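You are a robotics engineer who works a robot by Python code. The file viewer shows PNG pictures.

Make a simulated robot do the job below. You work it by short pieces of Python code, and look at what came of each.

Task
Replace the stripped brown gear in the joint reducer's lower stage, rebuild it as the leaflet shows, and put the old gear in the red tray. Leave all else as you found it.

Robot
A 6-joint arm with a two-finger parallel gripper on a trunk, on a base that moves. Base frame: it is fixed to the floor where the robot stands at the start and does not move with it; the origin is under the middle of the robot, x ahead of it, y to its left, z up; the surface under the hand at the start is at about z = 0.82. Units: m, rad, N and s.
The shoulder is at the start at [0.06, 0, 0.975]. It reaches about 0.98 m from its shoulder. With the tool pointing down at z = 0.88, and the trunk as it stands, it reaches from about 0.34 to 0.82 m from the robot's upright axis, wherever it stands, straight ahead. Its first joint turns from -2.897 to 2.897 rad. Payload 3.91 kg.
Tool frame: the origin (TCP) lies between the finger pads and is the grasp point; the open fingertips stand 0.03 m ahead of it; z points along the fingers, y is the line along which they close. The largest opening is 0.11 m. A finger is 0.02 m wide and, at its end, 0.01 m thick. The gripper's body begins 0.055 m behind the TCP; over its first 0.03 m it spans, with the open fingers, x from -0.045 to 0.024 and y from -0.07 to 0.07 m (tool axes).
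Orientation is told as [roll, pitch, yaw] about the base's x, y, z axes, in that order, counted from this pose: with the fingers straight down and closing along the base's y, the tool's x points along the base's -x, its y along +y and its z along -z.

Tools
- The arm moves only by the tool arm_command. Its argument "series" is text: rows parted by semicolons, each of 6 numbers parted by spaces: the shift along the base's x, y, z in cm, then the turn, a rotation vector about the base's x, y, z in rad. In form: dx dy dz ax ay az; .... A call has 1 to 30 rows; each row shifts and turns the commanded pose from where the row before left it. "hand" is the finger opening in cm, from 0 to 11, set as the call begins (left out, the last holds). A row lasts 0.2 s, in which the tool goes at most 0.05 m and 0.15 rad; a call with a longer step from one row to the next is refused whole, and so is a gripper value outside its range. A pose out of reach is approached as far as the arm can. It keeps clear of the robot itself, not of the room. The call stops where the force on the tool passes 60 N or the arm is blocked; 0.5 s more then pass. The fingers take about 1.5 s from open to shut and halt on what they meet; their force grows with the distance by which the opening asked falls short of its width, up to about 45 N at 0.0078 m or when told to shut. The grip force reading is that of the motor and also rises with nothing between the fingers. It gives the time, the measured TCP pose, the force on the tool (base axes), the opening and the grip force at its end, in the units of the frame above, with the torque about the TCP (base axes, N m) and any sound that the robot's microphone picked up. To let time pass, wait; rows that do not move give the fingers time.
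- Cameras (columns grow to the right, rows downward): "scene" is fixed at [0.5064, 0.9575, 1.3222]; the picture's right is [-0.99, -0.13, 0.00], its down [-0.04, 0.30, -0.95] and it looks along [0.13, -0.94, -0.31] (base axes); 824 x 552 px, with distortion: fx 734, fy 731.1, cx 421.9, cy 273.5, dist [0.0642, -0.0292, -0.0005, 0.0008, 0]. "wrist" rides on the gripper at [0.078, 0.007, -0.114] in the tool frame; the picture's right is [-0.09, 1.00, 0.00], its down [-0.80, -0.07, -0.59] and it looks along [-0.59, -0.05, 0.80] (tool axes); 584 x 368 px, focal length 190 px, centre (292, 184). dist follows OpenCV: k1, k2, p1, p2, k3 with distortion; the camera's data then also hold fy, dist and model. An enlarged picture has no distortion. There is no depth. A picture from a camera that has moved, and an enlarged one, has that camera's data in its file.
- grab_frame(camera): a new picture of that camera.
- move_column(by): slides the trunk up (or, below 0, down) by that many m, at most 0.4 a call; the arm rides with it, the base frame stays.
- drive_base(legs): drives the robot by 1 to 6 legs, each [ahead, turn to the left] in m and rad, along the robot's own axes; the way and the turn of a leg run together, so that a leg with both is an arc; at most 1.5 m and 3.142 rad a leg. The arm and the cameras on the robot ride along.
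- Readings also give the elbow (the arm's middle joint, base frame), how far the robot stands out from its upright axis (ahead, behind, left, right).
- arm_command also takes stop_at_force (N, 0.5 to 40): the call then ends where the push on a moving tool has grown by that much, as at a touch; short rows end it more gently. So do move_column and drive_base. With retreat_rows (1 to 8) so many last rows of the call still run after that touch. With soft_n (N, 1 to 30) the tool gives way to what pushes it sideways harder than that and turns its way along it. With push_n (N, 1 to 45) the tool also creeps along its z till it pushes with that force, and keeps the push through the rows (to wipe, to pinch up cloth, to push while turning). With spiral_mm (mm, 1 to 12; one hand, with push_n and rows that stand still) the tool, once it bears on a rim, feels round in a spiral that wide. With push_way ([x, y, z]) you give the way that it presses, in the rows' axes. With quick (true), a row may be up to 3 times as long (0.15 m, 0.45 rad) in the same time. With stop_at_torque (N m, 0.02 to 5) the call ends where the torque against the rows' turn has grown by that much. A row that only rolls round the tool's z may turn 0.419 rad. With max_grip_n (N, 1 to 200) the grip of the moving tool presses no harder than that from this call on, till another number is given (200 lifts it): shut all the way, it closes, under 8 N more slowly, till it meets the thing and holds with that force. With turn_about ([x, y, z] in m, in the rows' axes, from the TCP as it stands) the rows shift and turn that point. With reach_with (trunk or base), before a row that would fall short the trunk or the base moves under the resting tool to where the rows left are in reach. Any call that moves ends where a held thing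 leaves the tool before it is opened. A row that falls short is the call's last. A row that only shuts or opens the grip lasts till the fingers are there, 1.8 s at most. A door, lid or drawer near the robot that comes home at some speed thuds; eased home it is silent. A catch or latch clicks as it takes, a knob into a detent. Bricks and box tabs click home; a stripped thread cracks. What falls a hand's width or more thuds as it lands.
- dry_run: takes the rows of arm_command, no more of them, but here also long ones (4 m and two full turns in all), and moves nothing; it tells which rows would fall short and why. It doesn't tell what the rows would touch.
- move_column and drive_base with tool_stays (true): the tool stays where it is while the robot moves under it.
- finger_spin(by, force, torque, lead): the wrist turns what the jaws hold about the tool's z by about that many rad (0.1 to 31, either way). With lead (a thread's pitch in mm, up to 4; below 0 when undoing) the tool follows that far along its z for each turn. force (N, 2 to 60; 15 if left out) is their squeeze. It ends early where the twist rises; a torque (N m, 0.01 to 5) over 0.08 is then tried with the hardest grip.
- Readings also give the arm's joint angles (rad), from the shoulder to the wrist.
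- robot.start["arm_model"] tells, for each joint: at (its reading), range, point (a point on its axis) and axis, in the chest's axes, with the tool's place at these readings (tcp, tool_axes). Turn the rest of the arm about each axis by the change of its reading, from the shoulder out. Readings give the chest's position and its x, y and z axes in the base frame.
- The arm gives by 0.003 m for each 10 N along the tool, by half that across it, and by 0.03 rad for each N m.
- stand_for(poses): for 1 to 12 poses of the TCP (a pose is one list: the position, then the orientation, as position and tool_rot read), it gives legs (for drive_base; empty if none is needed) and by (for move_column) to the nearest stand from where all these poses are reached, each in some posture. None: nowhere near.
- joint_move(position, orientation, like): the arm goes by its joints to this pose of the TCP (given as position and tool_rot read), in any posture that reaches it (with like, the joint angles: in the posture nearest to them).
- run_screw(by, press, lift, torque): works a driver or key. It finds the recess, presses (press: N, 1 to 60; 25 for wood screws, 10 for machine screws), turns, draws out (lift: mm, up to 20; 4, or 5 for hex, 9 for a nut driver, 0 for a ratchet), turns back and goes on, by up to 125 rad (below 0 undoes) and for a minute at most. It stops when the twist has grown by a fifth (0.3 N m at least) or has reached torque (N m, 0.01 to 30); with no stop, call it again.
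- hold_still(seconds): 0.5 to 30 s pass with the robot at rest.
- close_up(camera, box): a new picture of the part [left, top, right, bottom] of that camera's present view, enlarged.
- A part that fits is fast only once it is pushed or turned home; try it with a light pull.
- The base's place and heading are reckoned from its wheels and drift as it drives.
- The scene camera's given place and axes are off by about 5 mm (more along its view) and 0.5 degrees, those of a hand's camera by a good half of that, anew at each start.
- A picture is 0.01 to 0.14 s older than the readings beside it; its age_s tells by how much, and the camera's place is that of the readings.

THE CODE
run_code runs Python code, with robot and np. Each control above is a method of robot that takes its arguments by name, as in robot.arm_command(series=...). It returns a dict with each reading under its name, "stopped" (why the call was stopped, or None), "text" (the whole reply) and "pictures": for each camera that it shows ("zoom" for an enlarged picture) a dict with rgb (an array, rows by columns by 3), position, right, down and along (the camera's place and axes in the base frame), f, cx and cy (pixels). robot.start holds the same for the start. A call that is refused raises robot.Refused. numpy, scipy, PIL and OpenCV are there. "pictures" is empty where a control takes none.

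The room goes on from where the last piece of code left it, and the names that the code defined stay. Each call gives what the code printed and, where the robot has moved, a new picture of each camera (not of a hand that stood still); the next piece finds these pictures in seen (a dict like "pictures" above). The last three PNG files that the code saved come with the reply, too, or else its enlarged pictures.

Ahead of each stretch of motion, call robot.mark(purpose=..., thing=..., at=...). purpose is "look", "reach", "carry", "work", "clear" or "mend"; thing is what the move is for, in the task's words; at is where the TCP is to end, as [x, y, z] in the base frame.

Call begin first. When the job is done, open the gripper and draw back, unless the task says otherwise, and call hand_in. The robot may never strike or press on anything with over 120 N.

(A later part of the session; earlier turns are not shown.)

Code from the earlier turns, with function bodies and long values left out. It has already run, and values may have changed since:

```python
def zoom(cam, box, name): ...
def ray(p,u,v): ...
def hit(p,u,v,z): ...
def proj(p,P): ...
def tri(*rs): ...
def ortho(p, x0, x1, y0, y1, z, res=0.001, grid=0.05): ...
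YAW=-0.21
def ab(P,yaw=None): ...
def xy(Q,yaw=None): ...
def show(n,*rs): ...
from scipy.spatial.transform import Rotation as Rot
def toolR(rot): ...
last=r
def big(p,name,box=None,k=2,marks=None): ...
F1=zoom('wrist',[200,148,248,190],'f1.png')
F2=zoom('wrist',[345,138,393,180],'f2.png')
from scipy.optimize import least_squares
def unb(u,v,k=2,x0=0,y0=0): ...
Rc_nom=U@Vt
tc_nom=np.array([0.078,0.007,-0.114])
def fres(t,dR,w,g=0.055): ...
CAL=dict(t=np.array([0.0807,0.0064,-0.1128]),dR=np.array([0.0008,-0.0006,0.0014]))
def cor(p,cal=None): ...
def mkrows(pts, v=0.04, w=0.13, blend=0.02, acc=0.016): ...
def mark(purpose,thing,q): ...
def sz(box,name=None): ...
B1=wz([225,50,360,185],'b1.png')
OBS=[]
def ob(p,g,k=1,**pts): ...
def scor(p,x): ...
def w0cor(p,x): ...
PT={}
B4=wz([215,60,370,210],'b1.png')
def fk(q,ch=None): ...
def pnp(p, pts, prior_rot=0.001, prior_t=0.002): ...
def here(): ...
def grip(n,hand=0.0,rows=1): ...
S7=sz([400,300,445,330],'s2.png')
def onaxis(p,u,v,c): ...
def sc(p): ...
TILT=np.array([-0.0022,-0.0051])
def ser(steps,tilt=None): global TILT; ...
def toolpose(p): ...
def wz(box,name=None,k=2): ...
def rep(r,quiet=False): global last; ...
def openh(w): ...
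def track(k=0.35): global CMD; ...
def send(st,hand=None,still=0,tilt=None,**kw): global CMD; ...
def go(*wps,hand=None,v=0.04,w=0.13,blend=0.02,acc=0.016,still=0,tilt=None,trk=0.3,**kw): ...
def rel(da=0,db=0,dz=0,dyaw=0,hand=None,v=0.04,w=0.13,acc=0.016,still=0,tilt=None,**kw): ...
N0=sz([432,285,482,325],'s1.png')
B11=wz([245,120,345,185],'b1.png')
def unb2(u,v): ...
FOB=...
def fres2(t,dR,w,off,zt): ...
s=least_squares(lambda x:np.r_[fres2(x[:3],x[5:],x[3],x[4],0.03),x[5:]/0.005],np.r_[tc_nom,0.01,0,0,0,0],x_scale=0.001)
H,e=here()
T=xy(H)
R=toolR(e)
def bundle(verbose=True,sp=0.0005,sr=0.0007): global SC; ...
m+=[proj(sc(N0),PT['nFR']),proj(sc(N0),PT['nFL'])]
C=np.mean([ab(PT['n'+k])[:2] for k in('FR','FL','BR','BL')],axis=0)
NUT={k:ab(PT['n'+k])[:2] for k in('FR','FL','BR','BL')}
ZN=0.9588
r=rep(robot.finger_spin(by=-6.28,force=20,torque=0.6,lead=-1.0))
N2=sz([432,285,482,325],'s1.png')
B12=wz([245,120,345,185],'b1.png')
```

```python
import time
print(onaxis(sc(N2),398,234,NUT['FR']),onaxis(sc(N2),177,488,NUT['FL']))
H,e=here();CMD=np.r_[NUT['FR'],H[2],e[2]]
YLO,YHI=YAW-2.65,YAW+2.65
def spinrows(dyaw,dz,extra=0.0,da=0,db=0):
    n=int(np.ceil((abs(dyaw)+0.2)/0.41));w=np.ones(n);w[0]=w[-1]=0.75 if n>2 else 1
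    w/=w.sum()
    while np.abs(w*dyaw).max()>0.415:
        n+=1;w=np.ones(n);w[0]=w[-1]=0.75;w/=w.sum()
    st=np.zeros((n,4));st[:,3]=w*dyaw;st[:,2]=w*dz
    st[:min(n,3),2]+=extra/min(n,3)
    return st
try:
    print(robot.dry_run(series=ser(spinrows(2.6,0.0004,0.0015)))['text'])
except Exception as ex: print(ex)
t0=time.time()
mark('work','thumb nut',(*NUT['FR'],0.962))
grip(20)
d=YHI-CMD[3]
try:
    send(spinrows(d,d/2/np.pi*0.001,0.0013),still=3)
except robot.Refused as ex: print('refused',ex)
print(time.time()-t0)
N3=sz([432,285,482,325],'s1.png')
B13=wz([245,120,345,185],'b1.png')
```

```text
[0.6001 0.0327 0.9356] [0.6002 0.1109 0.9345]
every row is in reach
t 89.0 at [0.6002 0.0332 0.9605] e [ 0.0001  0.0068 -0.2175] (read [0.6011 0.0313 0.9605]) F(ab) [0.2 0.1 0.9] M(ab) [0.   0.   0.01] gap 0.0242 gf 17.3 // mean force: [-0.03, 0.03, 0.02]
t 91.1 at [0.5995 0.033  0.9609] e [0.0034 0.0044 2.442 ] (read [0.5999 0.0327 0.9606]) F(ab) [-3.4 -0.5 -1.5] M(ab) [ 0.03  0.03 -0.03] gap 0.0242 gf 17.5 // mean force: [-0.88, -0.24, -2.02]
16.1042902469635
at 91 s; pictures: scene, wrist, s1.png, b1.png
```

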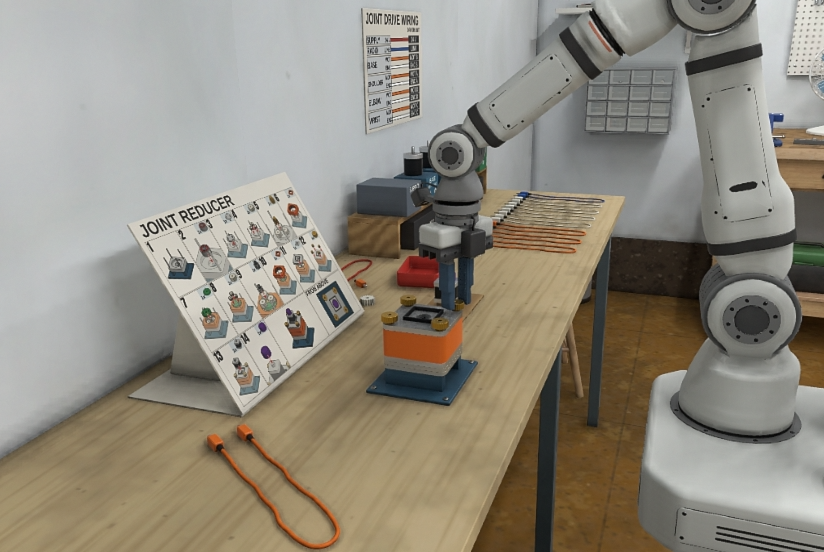

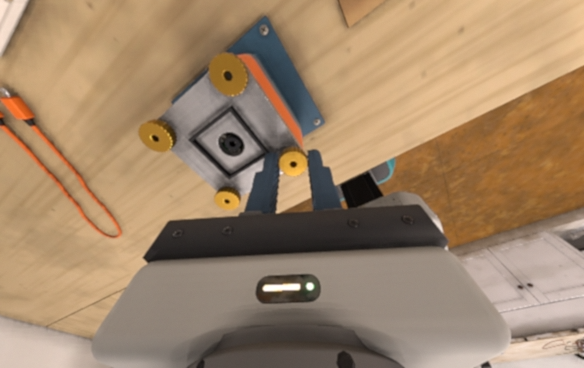

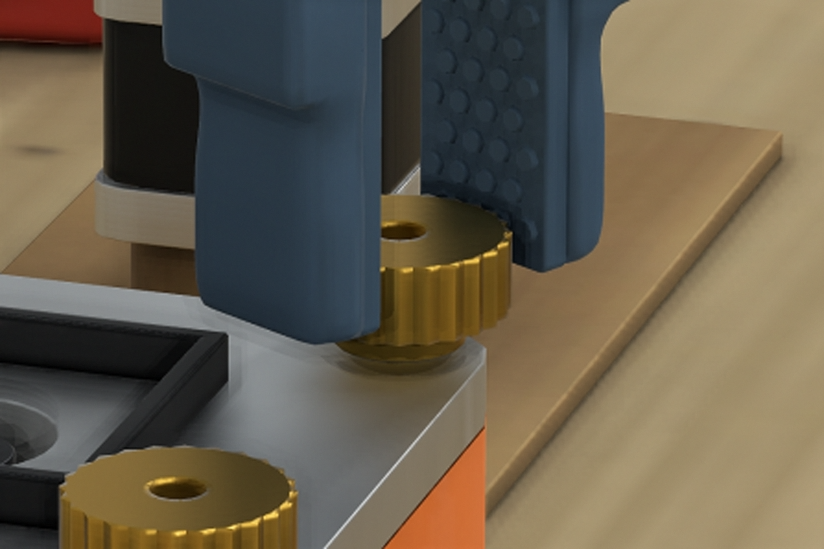

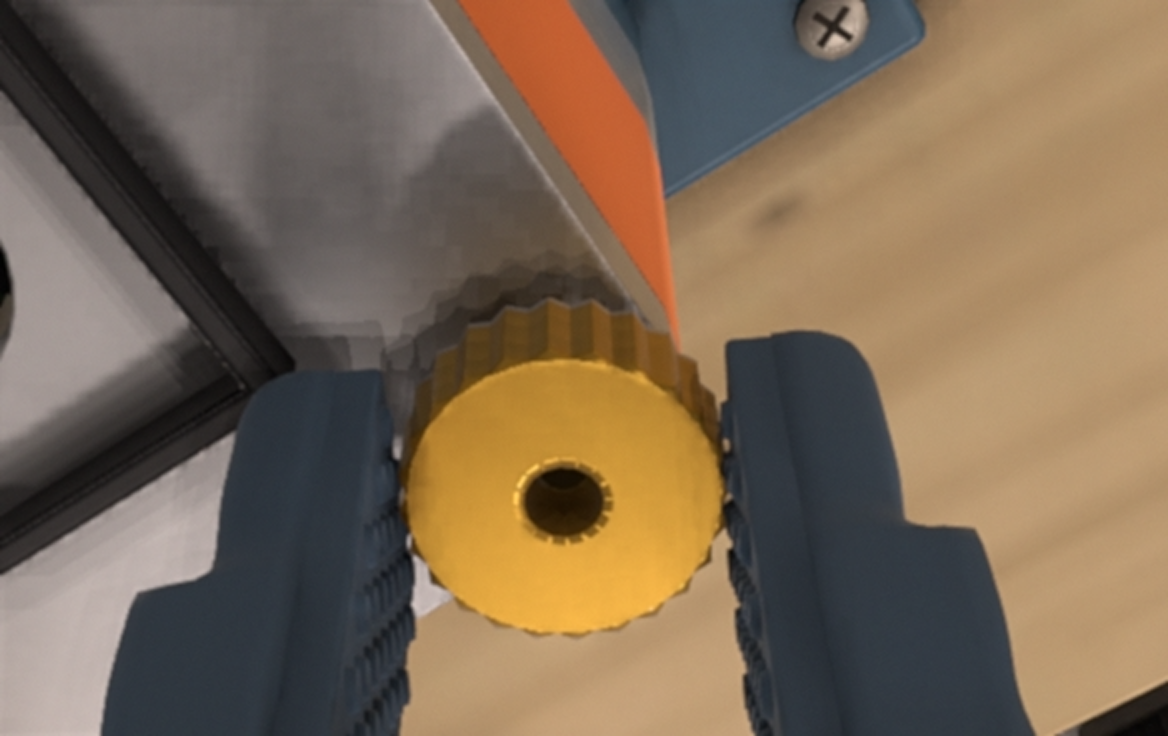

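```python
B14=wz([130,10,340,150],'b1.png')
B15=wz([190,120,330,215],'b2.png')
```

```text
at 91 s; pictures: b1.png, b2.png
```

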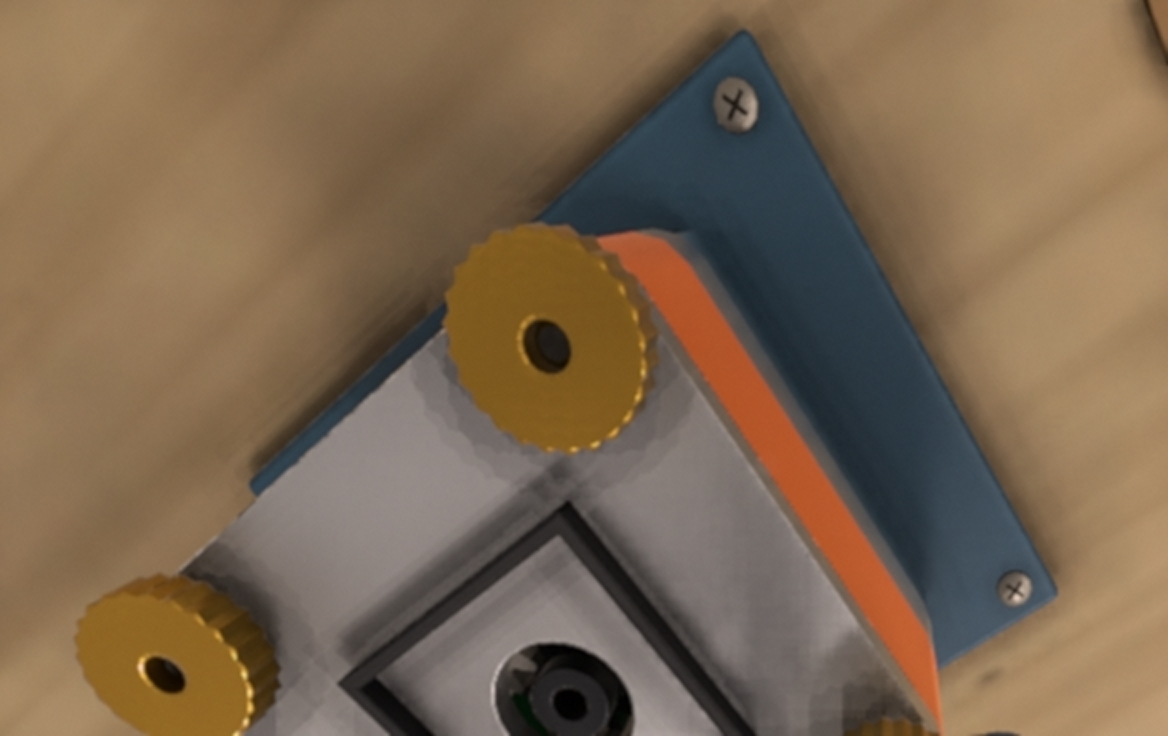

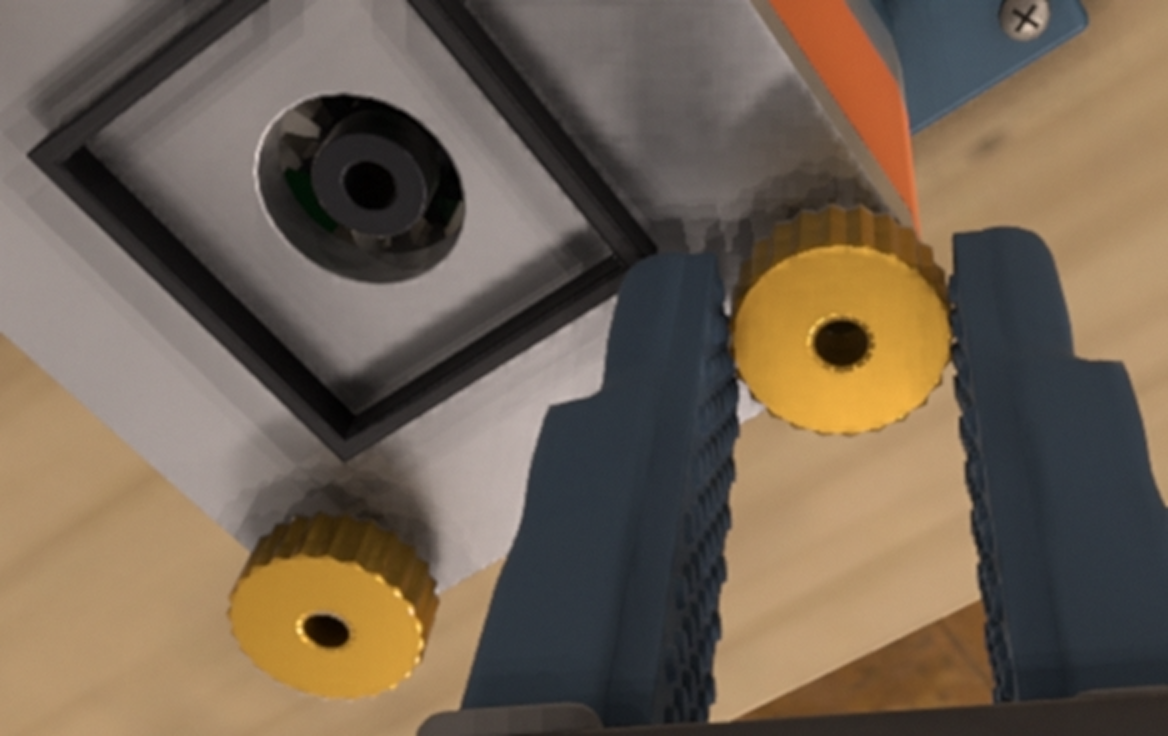

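```python
ob(B14,'w',2,nBR=(545,344),nBL=(163,674),sBR=(735,104),sFR=(1015,589))
ob(B15,'w',2,nFL=(324,629),sFR=(1025,17))
ob(B13,'w',2,sFR=(833,24))
bundle()
NUT={k:ab(PT['n'+k])[:2] for k in('FR','FL','BR','BL')}
C=np.mean(list(NUT.values()),axis=0);print(C)
print(ab(hit(cor(B13),*unb(564,501),ab(PT['nFR'])[2]+0.0014)),ab(hit(cor(B12),*unb(564,503),ab(PT['nFR'])[2]+0.001)))
def meanF(r): return np.array(r['mean force']) if 'mean force' in r else np.array(r['ft_force'])
print(last.keys())
PULL=0.0015
turns=1+2.66/2/np.pi
def undo_stroke(pull=PULL,back=0.0):
    global turns
    st=np.vstack([np.zeros((1,4)),spinrows(YLO-CMD[3],0,-back)])
    send(st,hand=0.032)
    grip(20)
    d=YHI-CMD[3]
    r=send(spinrows(d,d/2/np.pi*0.001,pull),still=3)
    turns+=d/2/np.pi
    print('turns %.2f'%turns,'Fz',meanF(r)[2])
    return meanF(r)[2]
f=undo_stroke(back=0.0013+0.0007)
N4=sz([432,285,482,325],'s1.png')
```

```text
cal [ 0.0817  0.0063 -0.1152  0.0025 -0.0002  0.0013  0.0097] 0.0009 scene [-0.004   0.0012  0.0002 -0.0007 -0.0033  0.0083] rms 0.6 max 1.64
dp mm/mrad
 [[-0.   0.  -0.1  0.   0.   0.1]
 [-0.1  0.6 -0.2  0.6  0.5 -0.5]
 [-0.2  0.   0.  -0.1 -0.2 -0. ]
 [ 0.1 -0.3 -0.3  0.  -0.1 -0. ]
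 [ 0.5 -0.   0.1 -0.1 -0.1 -0.1]
 [ 0.2  0.3  0.7  0.1  0.2  0.5]
 [-0.  -0.5  0.6 -0.4 -0.  -0.4]
 [-0.6  0.  -0.5 -0.2 -0.2  0.2]
 [ 0.2 -0.1 -0.1  0.1  0.   0.1]]
nFL [0.6003 0.1109 0.9347]
nFR [0.6002 0.0328 0.9349]
sFR [0.5829 0.0056 0.8276]
sBR [0.6952 0.0056 0.8278]
post1 [ 0.6938 -0.1185  0.8556]
sFL [0.583  0.1379 0.8275]
post2 [ 0.6929 -0.2123  0.8449]
gear [ 0.8568 -0.207   0.8322]
nBR [0.6785 0.0325 0.9348]
nBL [0.6784 0.1108 0.9346]
[0.6393 0.0717]
[0.5998 0.0327 0.9363] [0.6002 0.0334 0.9359]
dict_keys(['stopped', 'text', 'time_s', 'position', 'tool_rot', 'ft_force', 'mean force', 'wrist_torque', 'finger_gap', 'finger_force', 'joint angles', 'elbow', "joints allow a turn about the tool's z of", 'trunk travel left (down, up)', 'robot x, y, heading', 'stands out', 'chest position', 'chest axes', 'pictures'])
t 94.8 at [0.6001 0.0331 0.9598] e [-0.0006  0.0029 -2.8596] (read [0.6001 0.0321 0.9581]) F(ab) [-0.9  0.3 -0.2] M(ab) [ 0.02 -0.01  0.02] gap 0.0320 gf 0.1
t 96.0 at [0.6002 0.0331 0.96  ] e [-0.002   0.0025 -2.8543] (read [0.6001 0.0322 0.9579]) F(ab) [-1.  -0.6 -0.4] M(ab) [ 0.    0.   -0.01] gap 0.0240 gf 16.4 // mean force: [-0.34, 0.48, 0.09]
t 99.5 at [0.6001 0.0329 0.961 ] e [0.0039 0.0012 2.4453] (read [0.6002 0.0329 0.9608]) F(ab) [-4.  -1.2 -5.6] M(ab) [ 0.02  0.05 -0.05] gap 0.0240 gf 16.6 // mean force: [-3.62, -0.34, -5.84]
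turns 2.27 Fz -5.84
at 100 s; pictures: scene, wrist, s1.png
```

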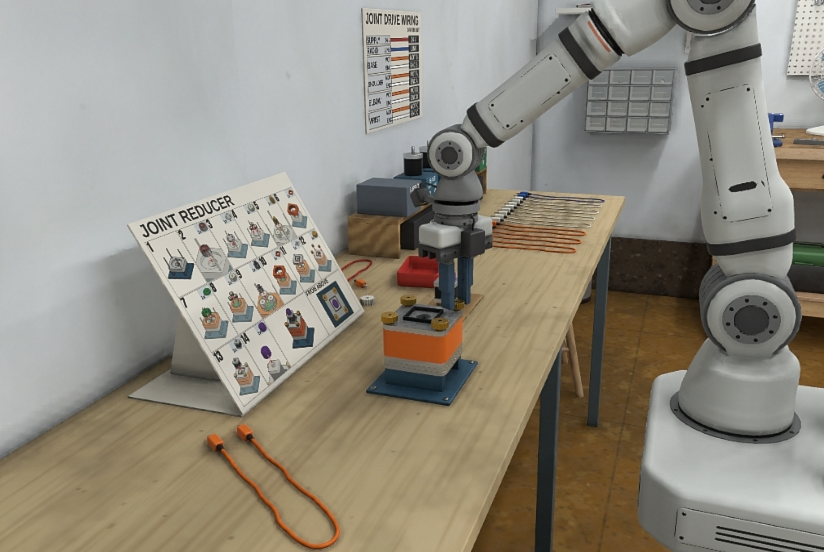

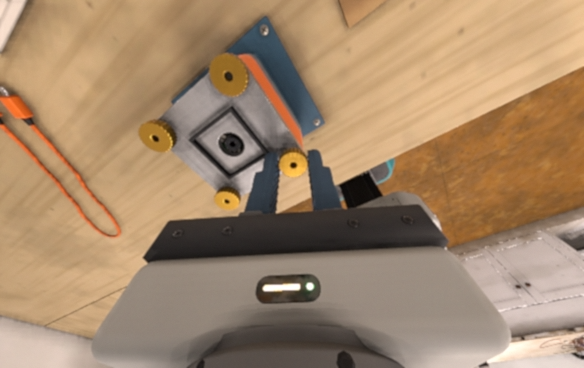

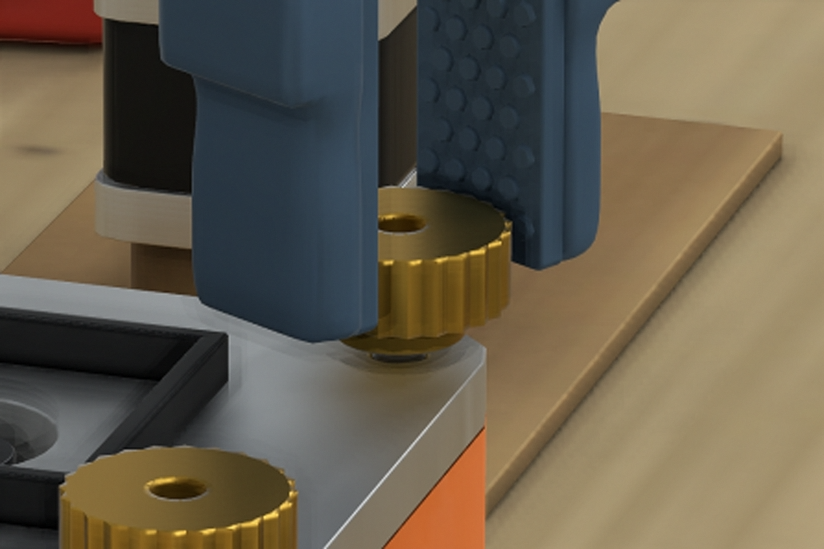

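```python
for i in range(5):
    f=undo_stroke(back=PULL)
    if f>-2.0: break
N4=sz([432,285,482,325],'s1.png')
B13=wz([245,120,345,185],'b1.png')
```

```text
t 104.2 at [0.6    0.0323 0.9625] e [-0.0019  0.0072 -2.8619] (read [0.5995 0.0315 0.9617]) F(ab) [-0.5 -0.1 -0.2] M(ab) [-0.01 -0.   -0.03] gap 0.0321 gf 0.1
t 105.8 at [0.6002 0.0324 0.9619] e [-0.002   0.0073 -2.863 ] (read [0.5996 0.0317 0.9615]) F(ab) [0.6 0.5 3.2] M(ab) [-0.    0.06  0.03] gap 0.0237 gf 17.0 // mean force: [-0.17, 0.05, 0.64]
t 109.7 at [0.5996 0.033  0.9632] e [0.0023 0.0048 2.446 ] (read [0.6    0.0322 0.9627]) F(ab) [-0.6 -0.1 -3.5] M(ab) [-0.01  0.02  0.01] gap 0.0237 gf 18.0 // mean force: [-1.06, -0.09, -0.54]
turns 3.11 Fz -0.54
at 110 s; pictures: scene, wrist, s1.png, b1.png
```

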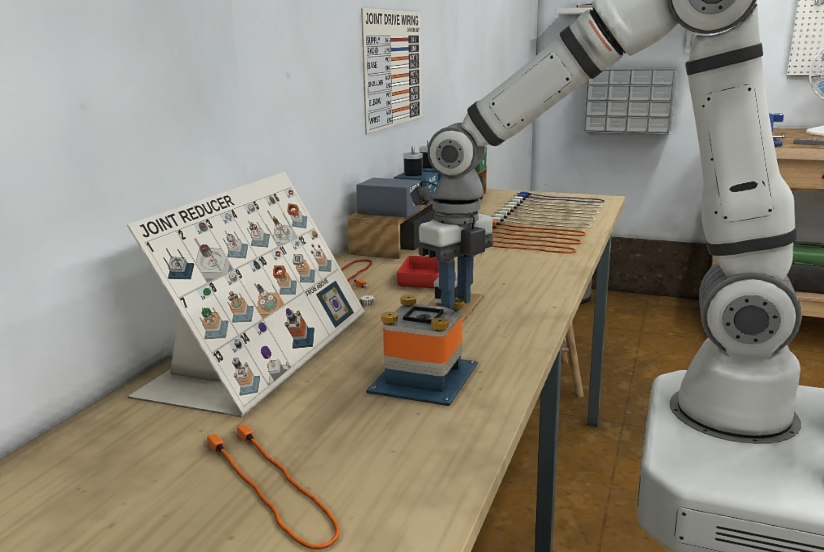

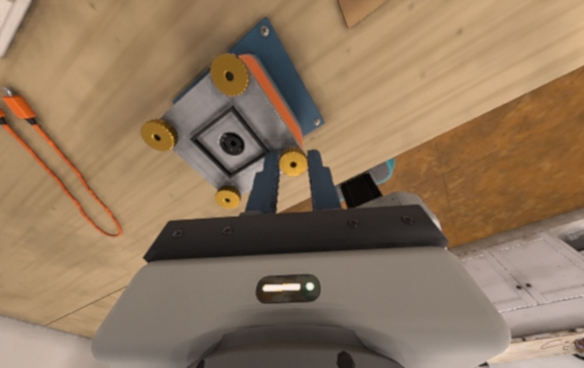

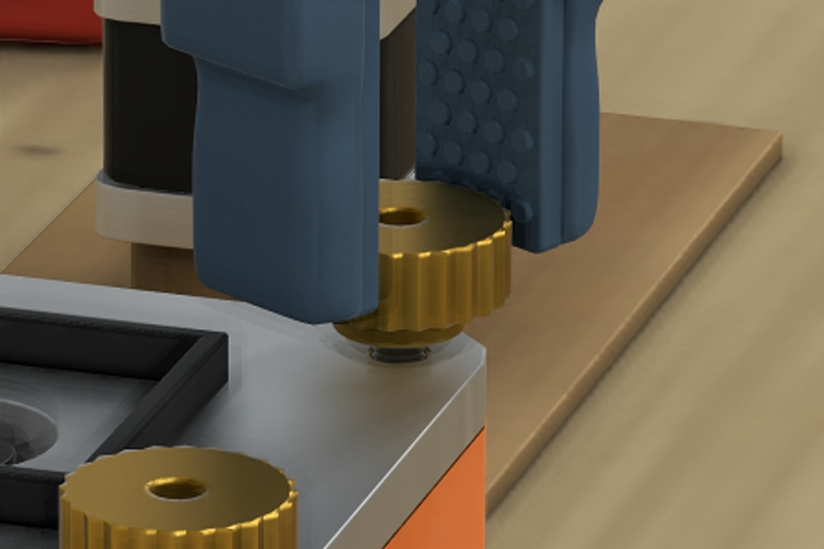

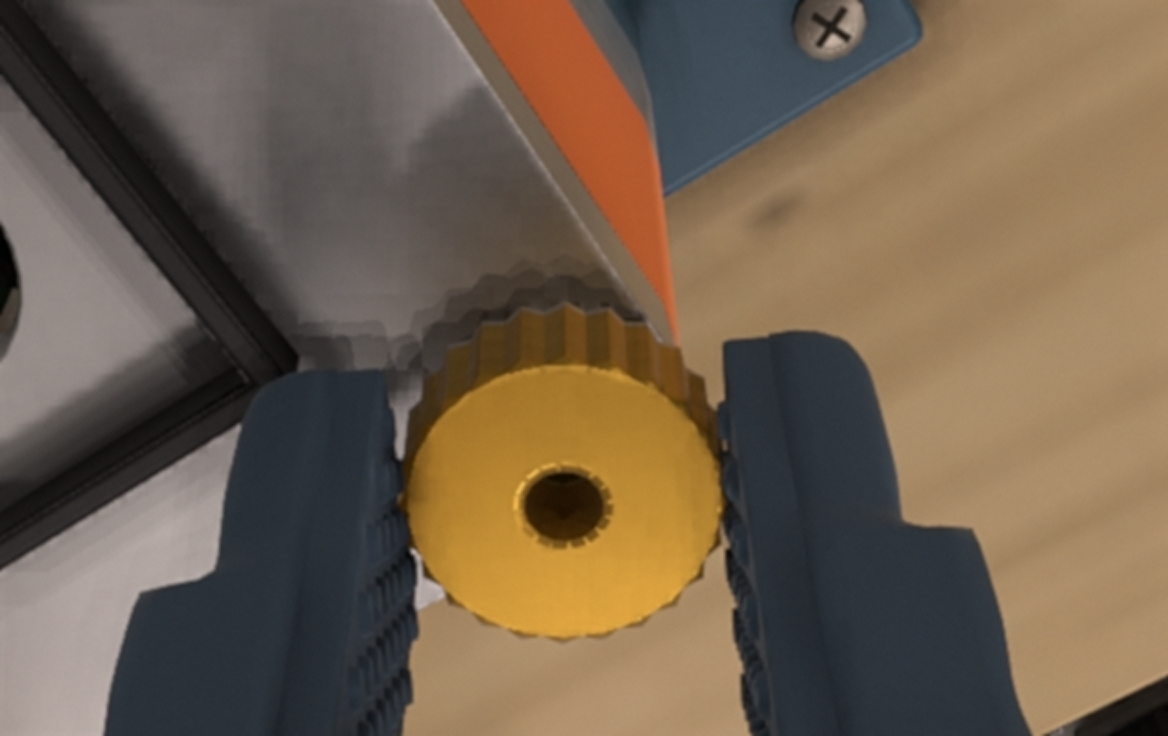

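```python
z0=CMD[2]
r=rel(dz=0.012,v=0.003,stop_at_force=7)
N4=sz([432,285,482,325],'s1.png')
```

```text
t 110.8 at [0.6007 0.0326 0.9686] e [0.0013 0.0092 2.4441] (read [0.6003 0.0324 0.9676]) F(ab) [-0.3  0.5  7.9] M(ab) [0.03 0.07 0.03] gap 0.0156 gf 1.6 STOP: stopped in row 3: the force on the tool changed by as much as was asked; the commanded pose now lies on the ro
at 111 s; pictures: scene, wrist, s1.png
```

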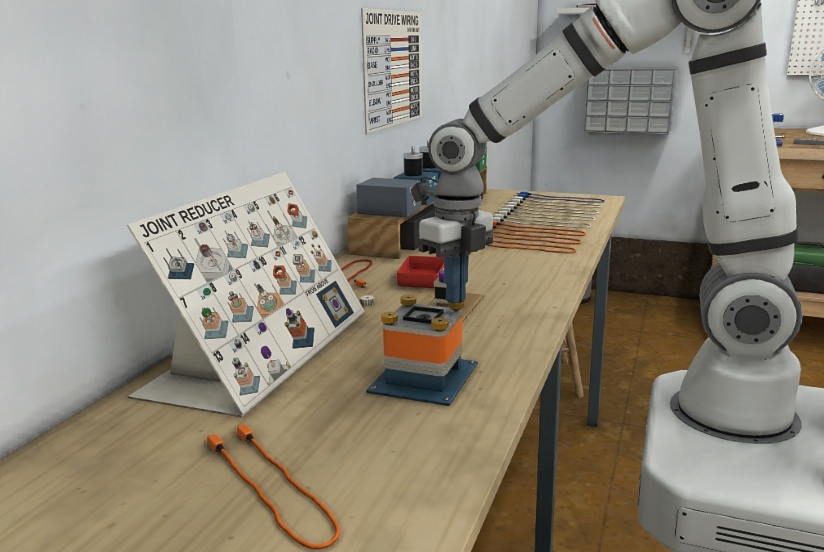

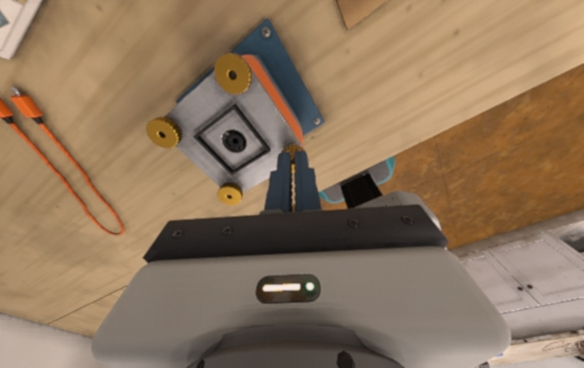

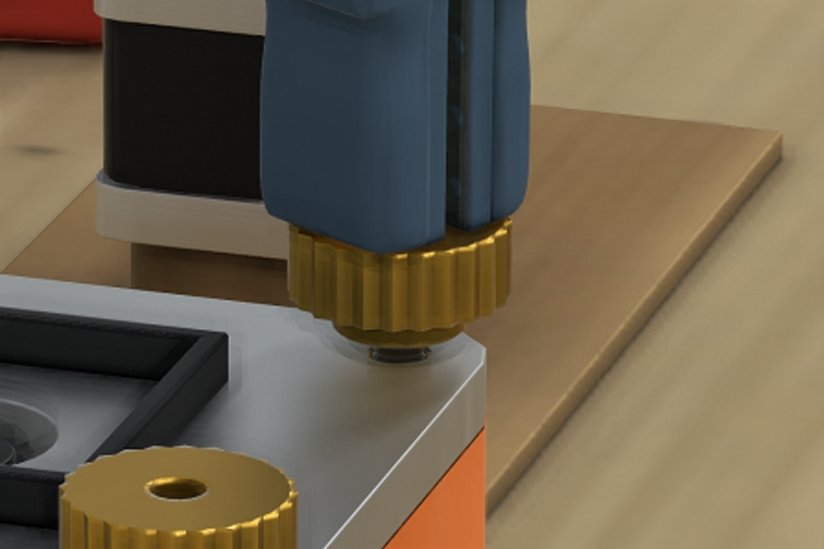

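```python
mark('mend','thumb nut',(*NUT['FR'],0.960))
H,e=here();CMD[2]=H[2]-0.001
rel(dz=0.004,v=0.004)
send(np.vstack([np.zeros((1,4)),spinrows(YLO-CMD[3],0)]),hand=0.033)
track(1.0);CMD[3]=YLO
go((*NUT['FR'],0.9600),v=0.008)
mark('work','thumb nut',(*NUT['FR'],0.963))
grip(25)
d=YHI-CMD[3]
r=send(spinrows(d,d/2/np.pi*0.001,0.002),still=3);turns+=d/2/np.pi
N4=sz([432,285,482,325],'s1.png');print(turns)
```

```text
t 112.7 at [0.5998 0.0316 0.9691] e [0.0059 0.0065 2.4439] (read [0.6001 0.0322 0.9676]) F(ab) [0.1 0.  1. ] M(ab) [0.01 0.02 0.01] gap 0.0000 gf 34.9
t 116.8 at [0.5995 0.0324 0.9682] e [-0.0024  0.006  -2.8611] (read [0.6    0.0316 0.9669]) F(ab) [ 0.2  0.1 -0.6] M(ab) [0.04 0.03 0.01] gap 0.0334 gf 0.1
t 117.5 at [0.6005 0.0328 0.9599] e [-0.0031  0.0056 -2.857 ] (read [0.6001 0.0322 0.9602]) F(ab) [-0.   0.6 -0.7] M(ab) [0.01 0.01 0.01] gap 0.0334 gf 0.0
t 118.5 at [0.6007 0.0329 0.9598] e [-0.0026  0.0064 -2.8574] (read [0.6001 0.0324 0.9599]) F(ab) [-0.3 -0.3  0.4] M(ab) [0.03 0.01 0.02] gap 0.0233 gf 21.8 // mean force: [-0.27, 0.16, 0.39]
t 122.0 at [0.6002 0.033  0.9613] e [0.0048 0.0062 2.4428] (read [0.6007 0.0314 0.9603]) F(ab) [ 0.8 -3.3 -5. ] M(ab) [-0.05 -0.07 -0.01] gap 0.0233 gf 21.5 // mean force: [-0.07, -2.94, -4.98]
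3.953915743785577
at 122 s; pictures: scene, wrist, s1.png
```

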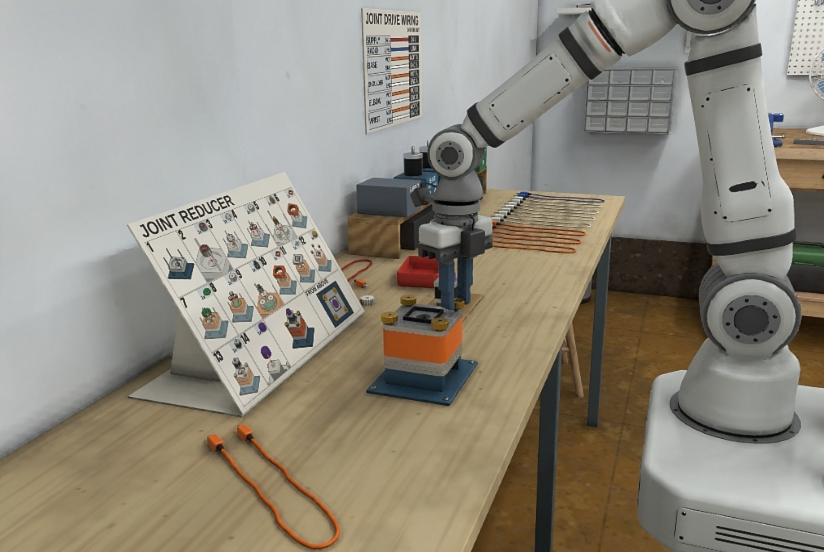

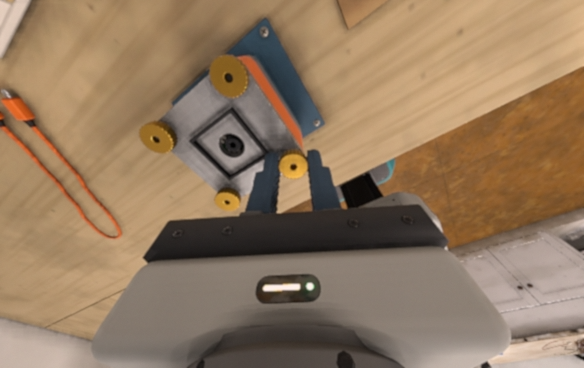

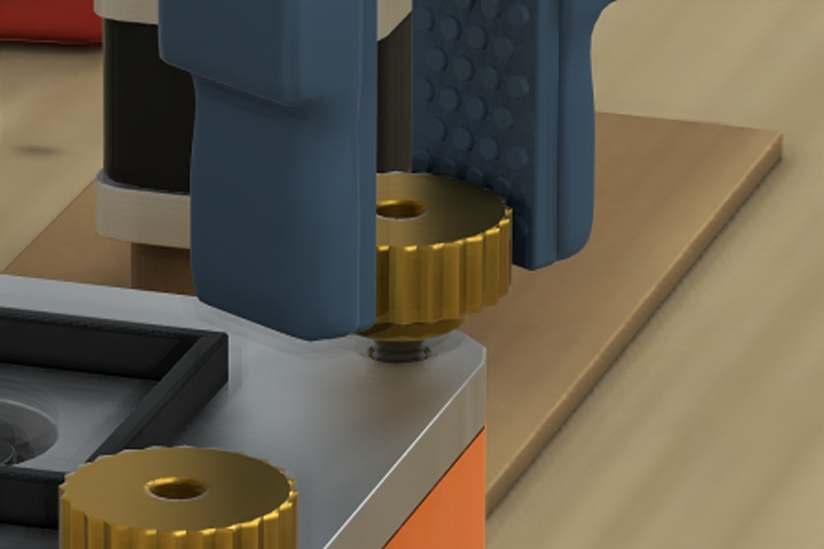

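```python
def undo_stroke(key,pull=0.002,y0=None):
    global turns
    zg=max(0.9595,0.9349+turns*0.001-0.0085+0.03)
    st=spinrows((YLO if y0 is None else y0)-CMD[3],zg-CMD[2])
    send(np.vstack([np.zeros((1,4)),st]),hand=0.032)
    grip(25)
    z0=here()[0][2]
    d=YHI-CMD[3]
    r=send(spinrows(d,d/2/np.pi*0.001,pull),still=3)
    turns+=d/2/np.pi
    ex=(here()[0][2]-z0)*1000-d/2/np.pi
    print('== turns %.2f'%turns,'Fz',meanF(r)[2],'extra rise %.2f'%ex)
    return meanF(r)[2],ex
for i in range(4):
    f,ex=undo_stroke('FR')
    if f>-2.0: break
N4=sz([432,285,482,325],'s1.png')
```

```text
t 126.2 at [0.6005 0.0337 0.9608] e [-0.0019  0.0074 -2.8612] (read [0.6001 0.0329 0.9606]) F(ab) [ 0.1 -0.4  0.3] M(ab) [-0.01  0.02  0.01] gap 0.0326 gf 0.0
t 127.2 at [0.6002 0.0324 0.961 ] e [-0.0007  0.0067 -2.8555] (read [0.5998 0.0324 0.9602]) F(ab) [ 1.1 -3.8 -0.1] M(ab) [ 0.01 -0.04  0.  ] gap 0.0235 gf 21.8 // mean force: [0.06, -1.29, 0.04]
t 130.7 at [0.6005 0.0328 0.9636] e [0.0038 0.0061 2.4393] (read [0.6003 0.0324 0.9626]) F(ab) [-0.4 -1.1 -0.5] M(ab) [0.   0.   0.02] gap 0.0235 gf 21.5 // mean force: [-0.64, -0.09, -0.35]
== turns 4.80 Fz -0.35 extra rise 1.76
at 131 s; pictures: scene, wrist, s1.png
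```

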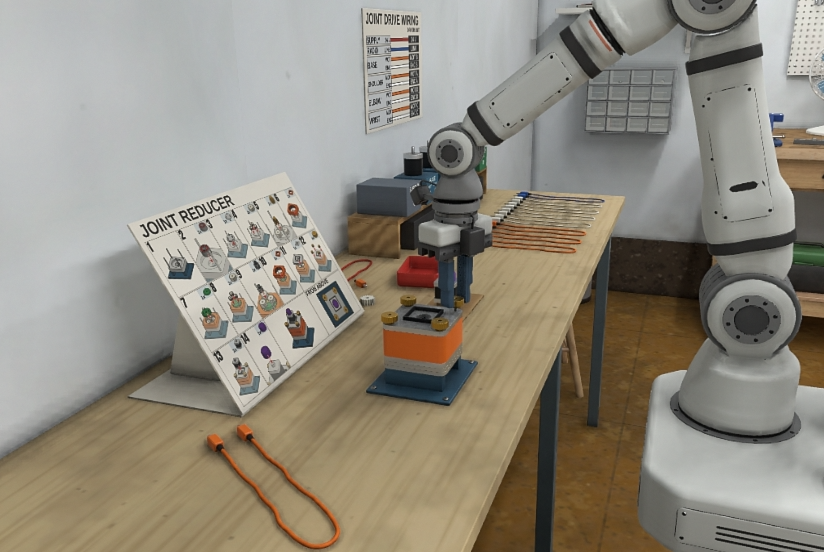

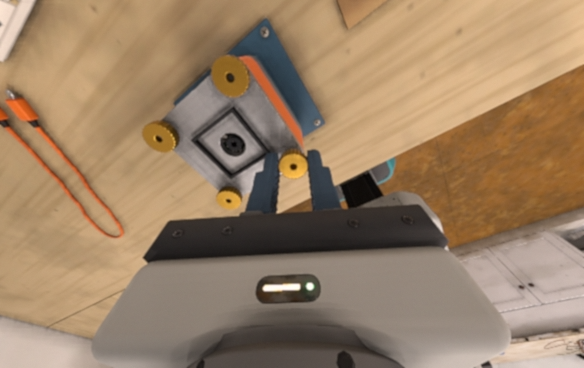

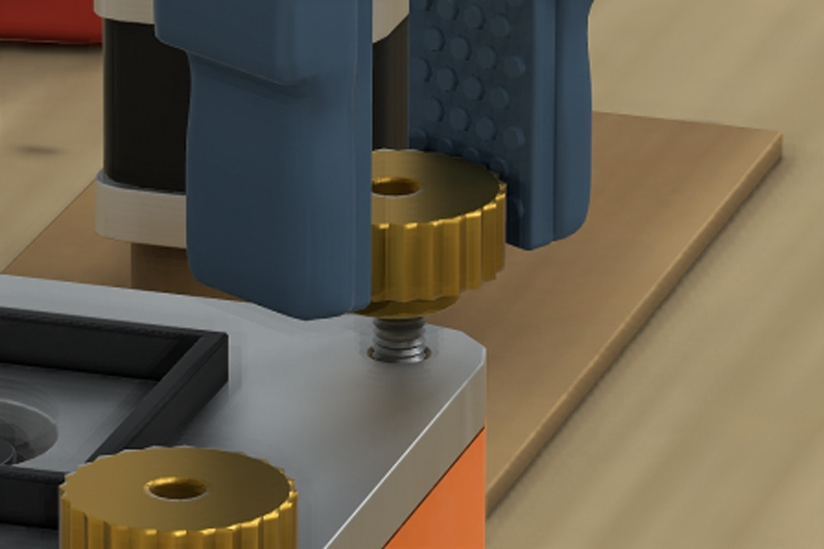

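```python
PARK=dict(FR=(0.56,-0.085),FL=(0.56,-0.135),BR=(0.61,-0.085),BL=(0.61,-0.135))
mark('carry','thumb nut',(*PARK['FR'],0.855))
rel(dz=0.012,v=0.005,still=0)
N4=sz([432,280,482,320],'s1.png')
if last['finger_gap']>0.02 and last['finger_gap']<0.026:
    go((0.595,0.0,0.985,1.8),(*PARK['FR'],0.96,0.4),(*PARK['FR'],0.864,YAW),blend=0.04,w=0.145)
    r=rel(dz=-0.014,v=0.002,stop_at_force=3)
B16=wz([245,120,345,185],'b1.png')
```

```text
t 131.8 at [0.6013 0.0334 0.9762] e [0.0033 0.007  2.4382] (read [0.6011 0.0322 0.9759]) F(ab) [-0.1  0.5  0.1] M(ab) [0.01 0.01 0.02] gap 0.0235 gf 21.8
t 136.1 at [ 0.561  -0.0856  0.8646] e [ 0.0024  0.0095 -0.2052] (read [ 0.561  -0.0862  0.8623]) F(ab) [0.3 0.4 0.4] M(ab) [ 0.02  0.01 -0.01] gap 0.0235 gf 21.8
t 137.9 at [ 0.5601 -0.0854  0.8553] e [ 0.0015  0.008  -0.2024] (read [ 0.5599 -0.0844  0.854 ]) F(ab) [0.8 0.1 0.1] M(ab) [ 0.05 -0.02  0.01] gap 0.0235 gf 22.0 STOP: stopped in row 7: the force on the tool changed by as much as was asked; the commanded pose now lies on the ro
at 138 s; pictures: scene, wrist, s1.png, b1.png
```

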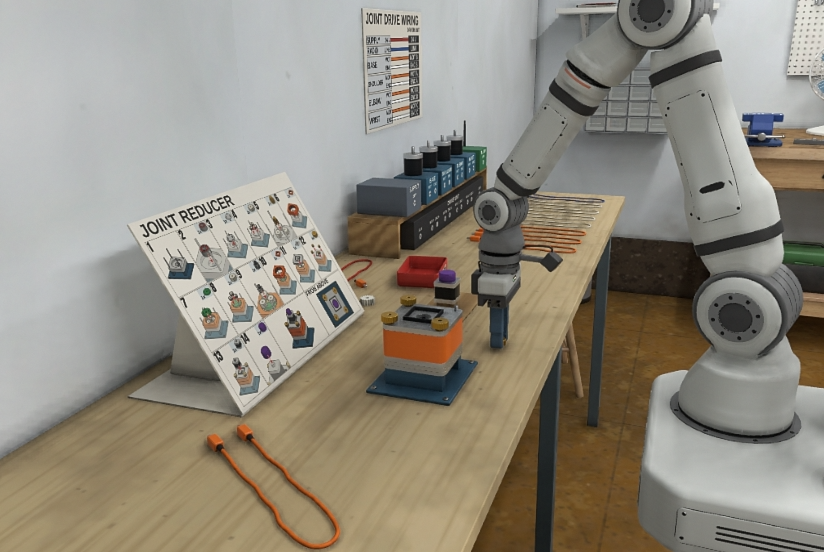

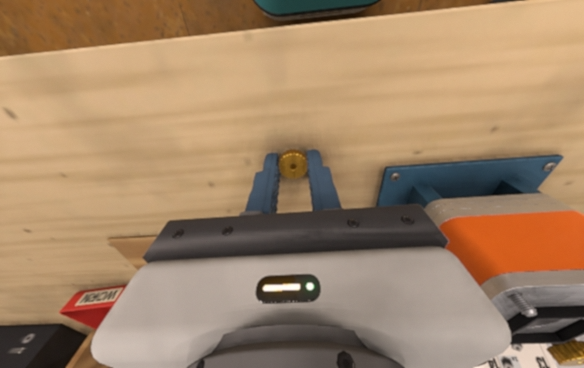

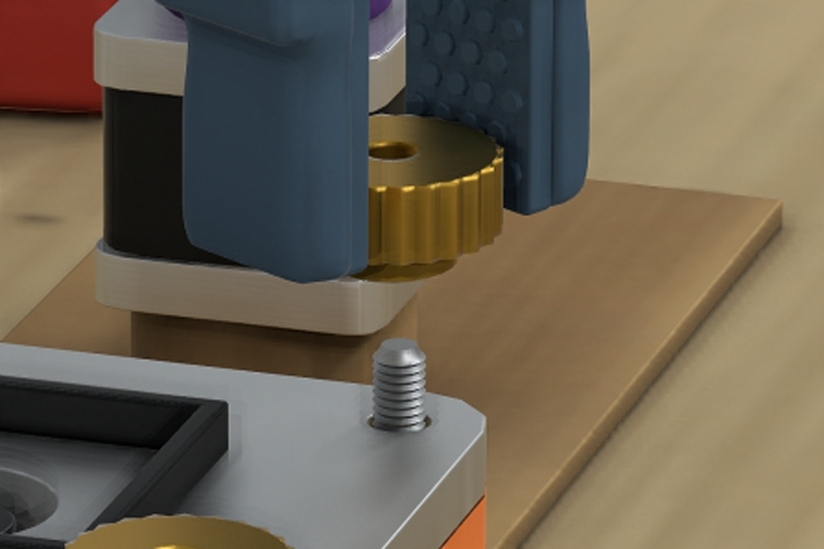

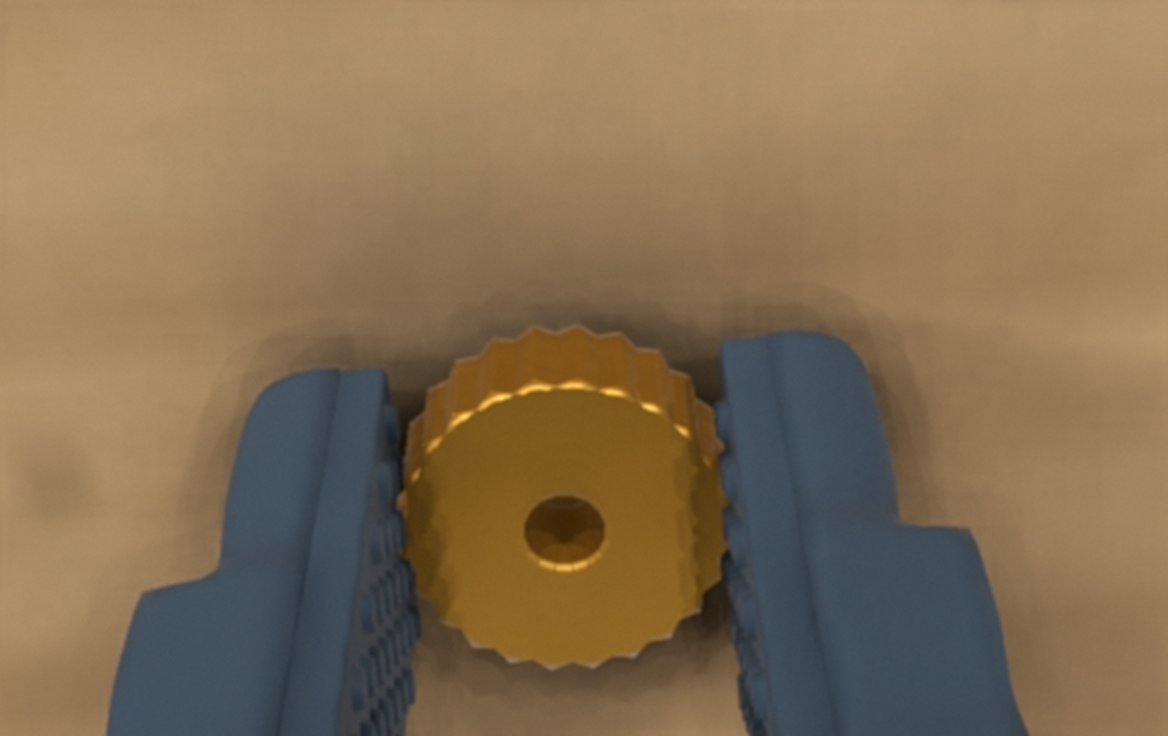

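```python
def yawc(q): return YAW+np.arctan2(q[1]-0.0233,q[0]-0.2)
NP={}
def leave_nut(key):
    H,e=here()
    mark('clear','thumb nut',(*H[:2],0.90))
    openh(0.036)
    NP[key]=(here(),wz([245,120,345,185]))
def to_nut(key):
    global YLO,YHI,turns
    q=NUT[key];YLO,YHI=yawc(q)-2.82,yawc(q)+2.82
    mark('reach','thumb nut',(*q,ZN))
    p=CMD.copy()
    go((p[0],p[1],0.925,YAW-0.05),((p[0]+q[0])/2,(p[1]+q[1])/2,0.995,(YAW+YLO)/2),(*q,0.99,YLO+0.15),(*q,0.970,YLO),blend=0.03,w=0.148,v=0.045,trk=0.6)
    go((*q,ZN+0.0003,YLO),v=0.008)
    turns=0
def first_stroke(key):
    global turns
    mark('work','thumb nut',(*NUT[key],0.965))
    grip(45)
    st=np.vstack([[[0,0,0,0.06],[0,0,0,0.12],[0,0,0,0.2]],spinrows(YHI-CMD[3]-0.38,0.0009)])
    turns+=(YHI-CMD[3])/2/np.pi
    send(st,still=2)
def nutbox(key,dz=0.003):
    u,v=proj(sc(robot.start['pictures']['scene']),np.r_[xy(NUT[key]),0.9349+dz]);return [u-30,v-20,u+30,v+20]
leave_nut('FR')
to_nut('FL')
B17=wz([245,120,345,185],'b1.png')
N5=sz(nutbox('FL'),'s1.png')
```

```text
t 138.4 at [ 0.5603 -0.0848  0.8548] e [ 0.0014  0.0086 -0.2109] (read [ 0.56   -0.0844  0.8538]) F(ab) [0.3 0.5 0.6] M(ab) [0.01 0.03 0.01] gap 0.0366 gf 0.0 // mean force: [0.21, -0.19, 0.39]
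t 143.1 at [0.6015 0.1112 0.9702] e [ 0.0045  0.0039 -2.8114] (read [0.6007 0.1114 0.9688]) F(ab) [0.2 1.5 0.3] M(ab) [-0.02  0.03 -0.02] gap 0.0366 gf 0.0
t 143.9 at [0.6004 0.1113 0.9594] e [ 0.0035  0.0028 -2.8192] (read [0.5999 0.1106 0.9586]) F(ab) [-0.5 -0.   0.4] M(ab) [-0.02  0.02  0.01] gap 0.0366 gf 0.0
at 144 s; pictures: scene, wrist, b1.png, s1.png
```

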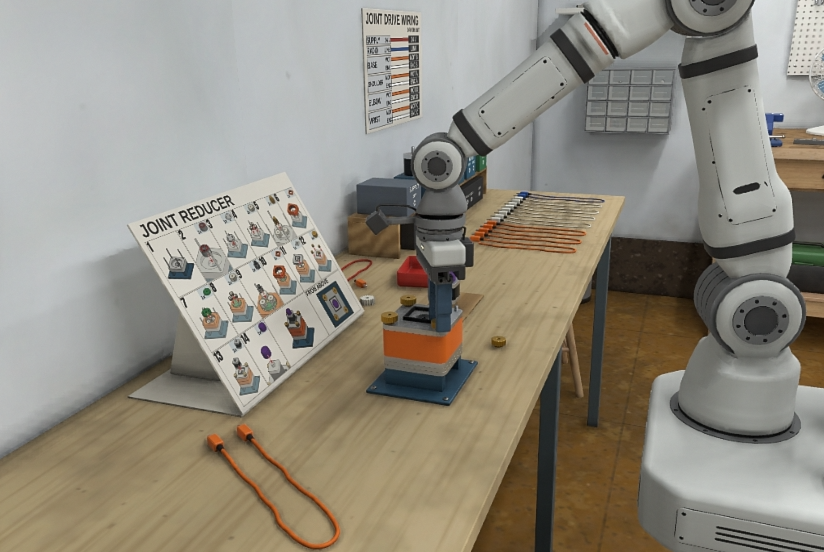

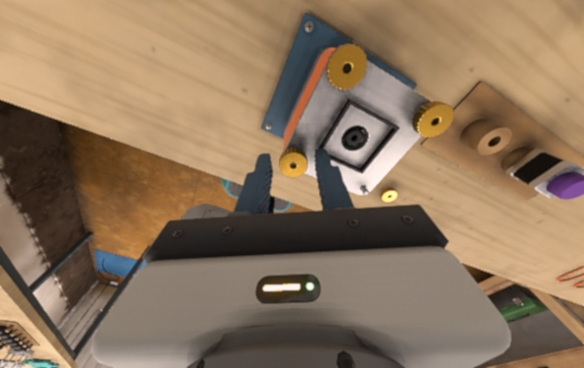

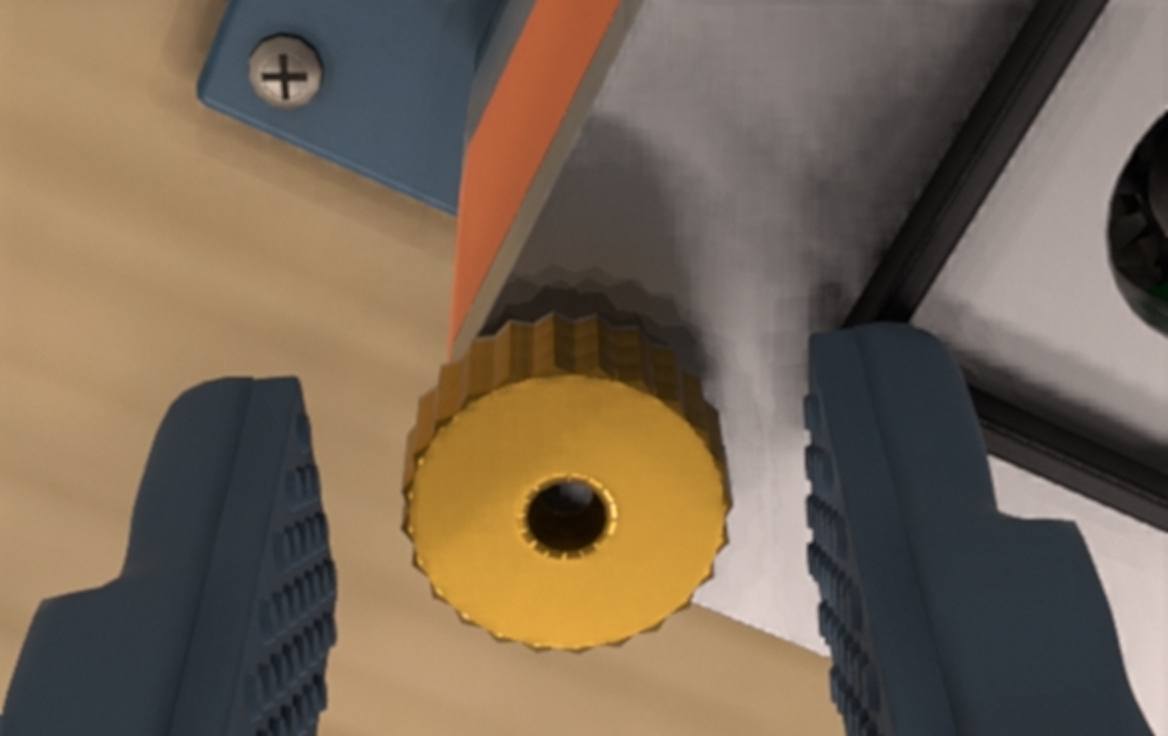

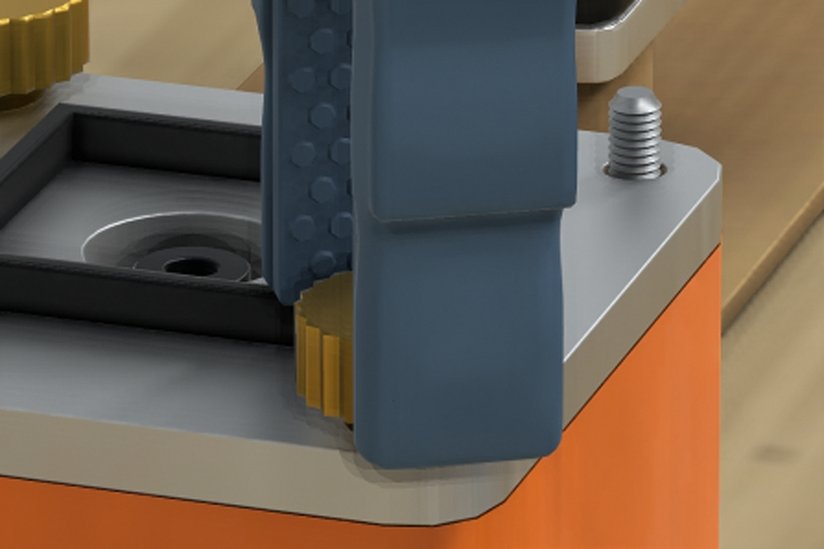

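```python
mark('work','thumb nut',(*NUT['FL'],0.965))
grip(45)
send(np.array([[0,0,0,0.02],[0,0,0,0.02]]))
turns=(YHI-YLO)/2/np.pi
send(spinrows(YHI-CMD[3],0.0009),still=2)
N5=sz(nutbox('FL'),'s1.png')
B17=wz([245,120,345,185],'b1.png')
```

```text
t 144.6 at [0.6007 0.1113 0.9591] e [ 0.0038  0.0033 -2.8192] (read [0.5999 0.1105 0.9585]) F(ab) [-0.  -0.7  0.3] M(ab) [-0.06 -0.03  0.03] gap 0.0230 gf 45.4 // mean force: [0.0, -0.4, -0.1]
t 145.3 at [0.6002 0.1109 0.9588] e [ 0.004   0.0034 -2.7821] (read [0.5999 0.1105 0.9585]) F(ab) [ 2.6  1.5 -0.1] M(ab) [-0.07 -0.02 -0.09] gap 0.0230 gf 44.9
t 149.2 at [0.6001 0.1106 0.9595] e [0.004  0.0047 2.8245] (read [0.6001 0.1105 0.9576]) F(ab) [-2.  -0.1 -3.9] M(ab) [ 0.04 -0.02  0.03] gap 0.0230 gf 45.7 // mean force: [-0.01, 0.06, -0.77]
at 149 s; pictures: scene, wrist, s1.png, b1.png
```

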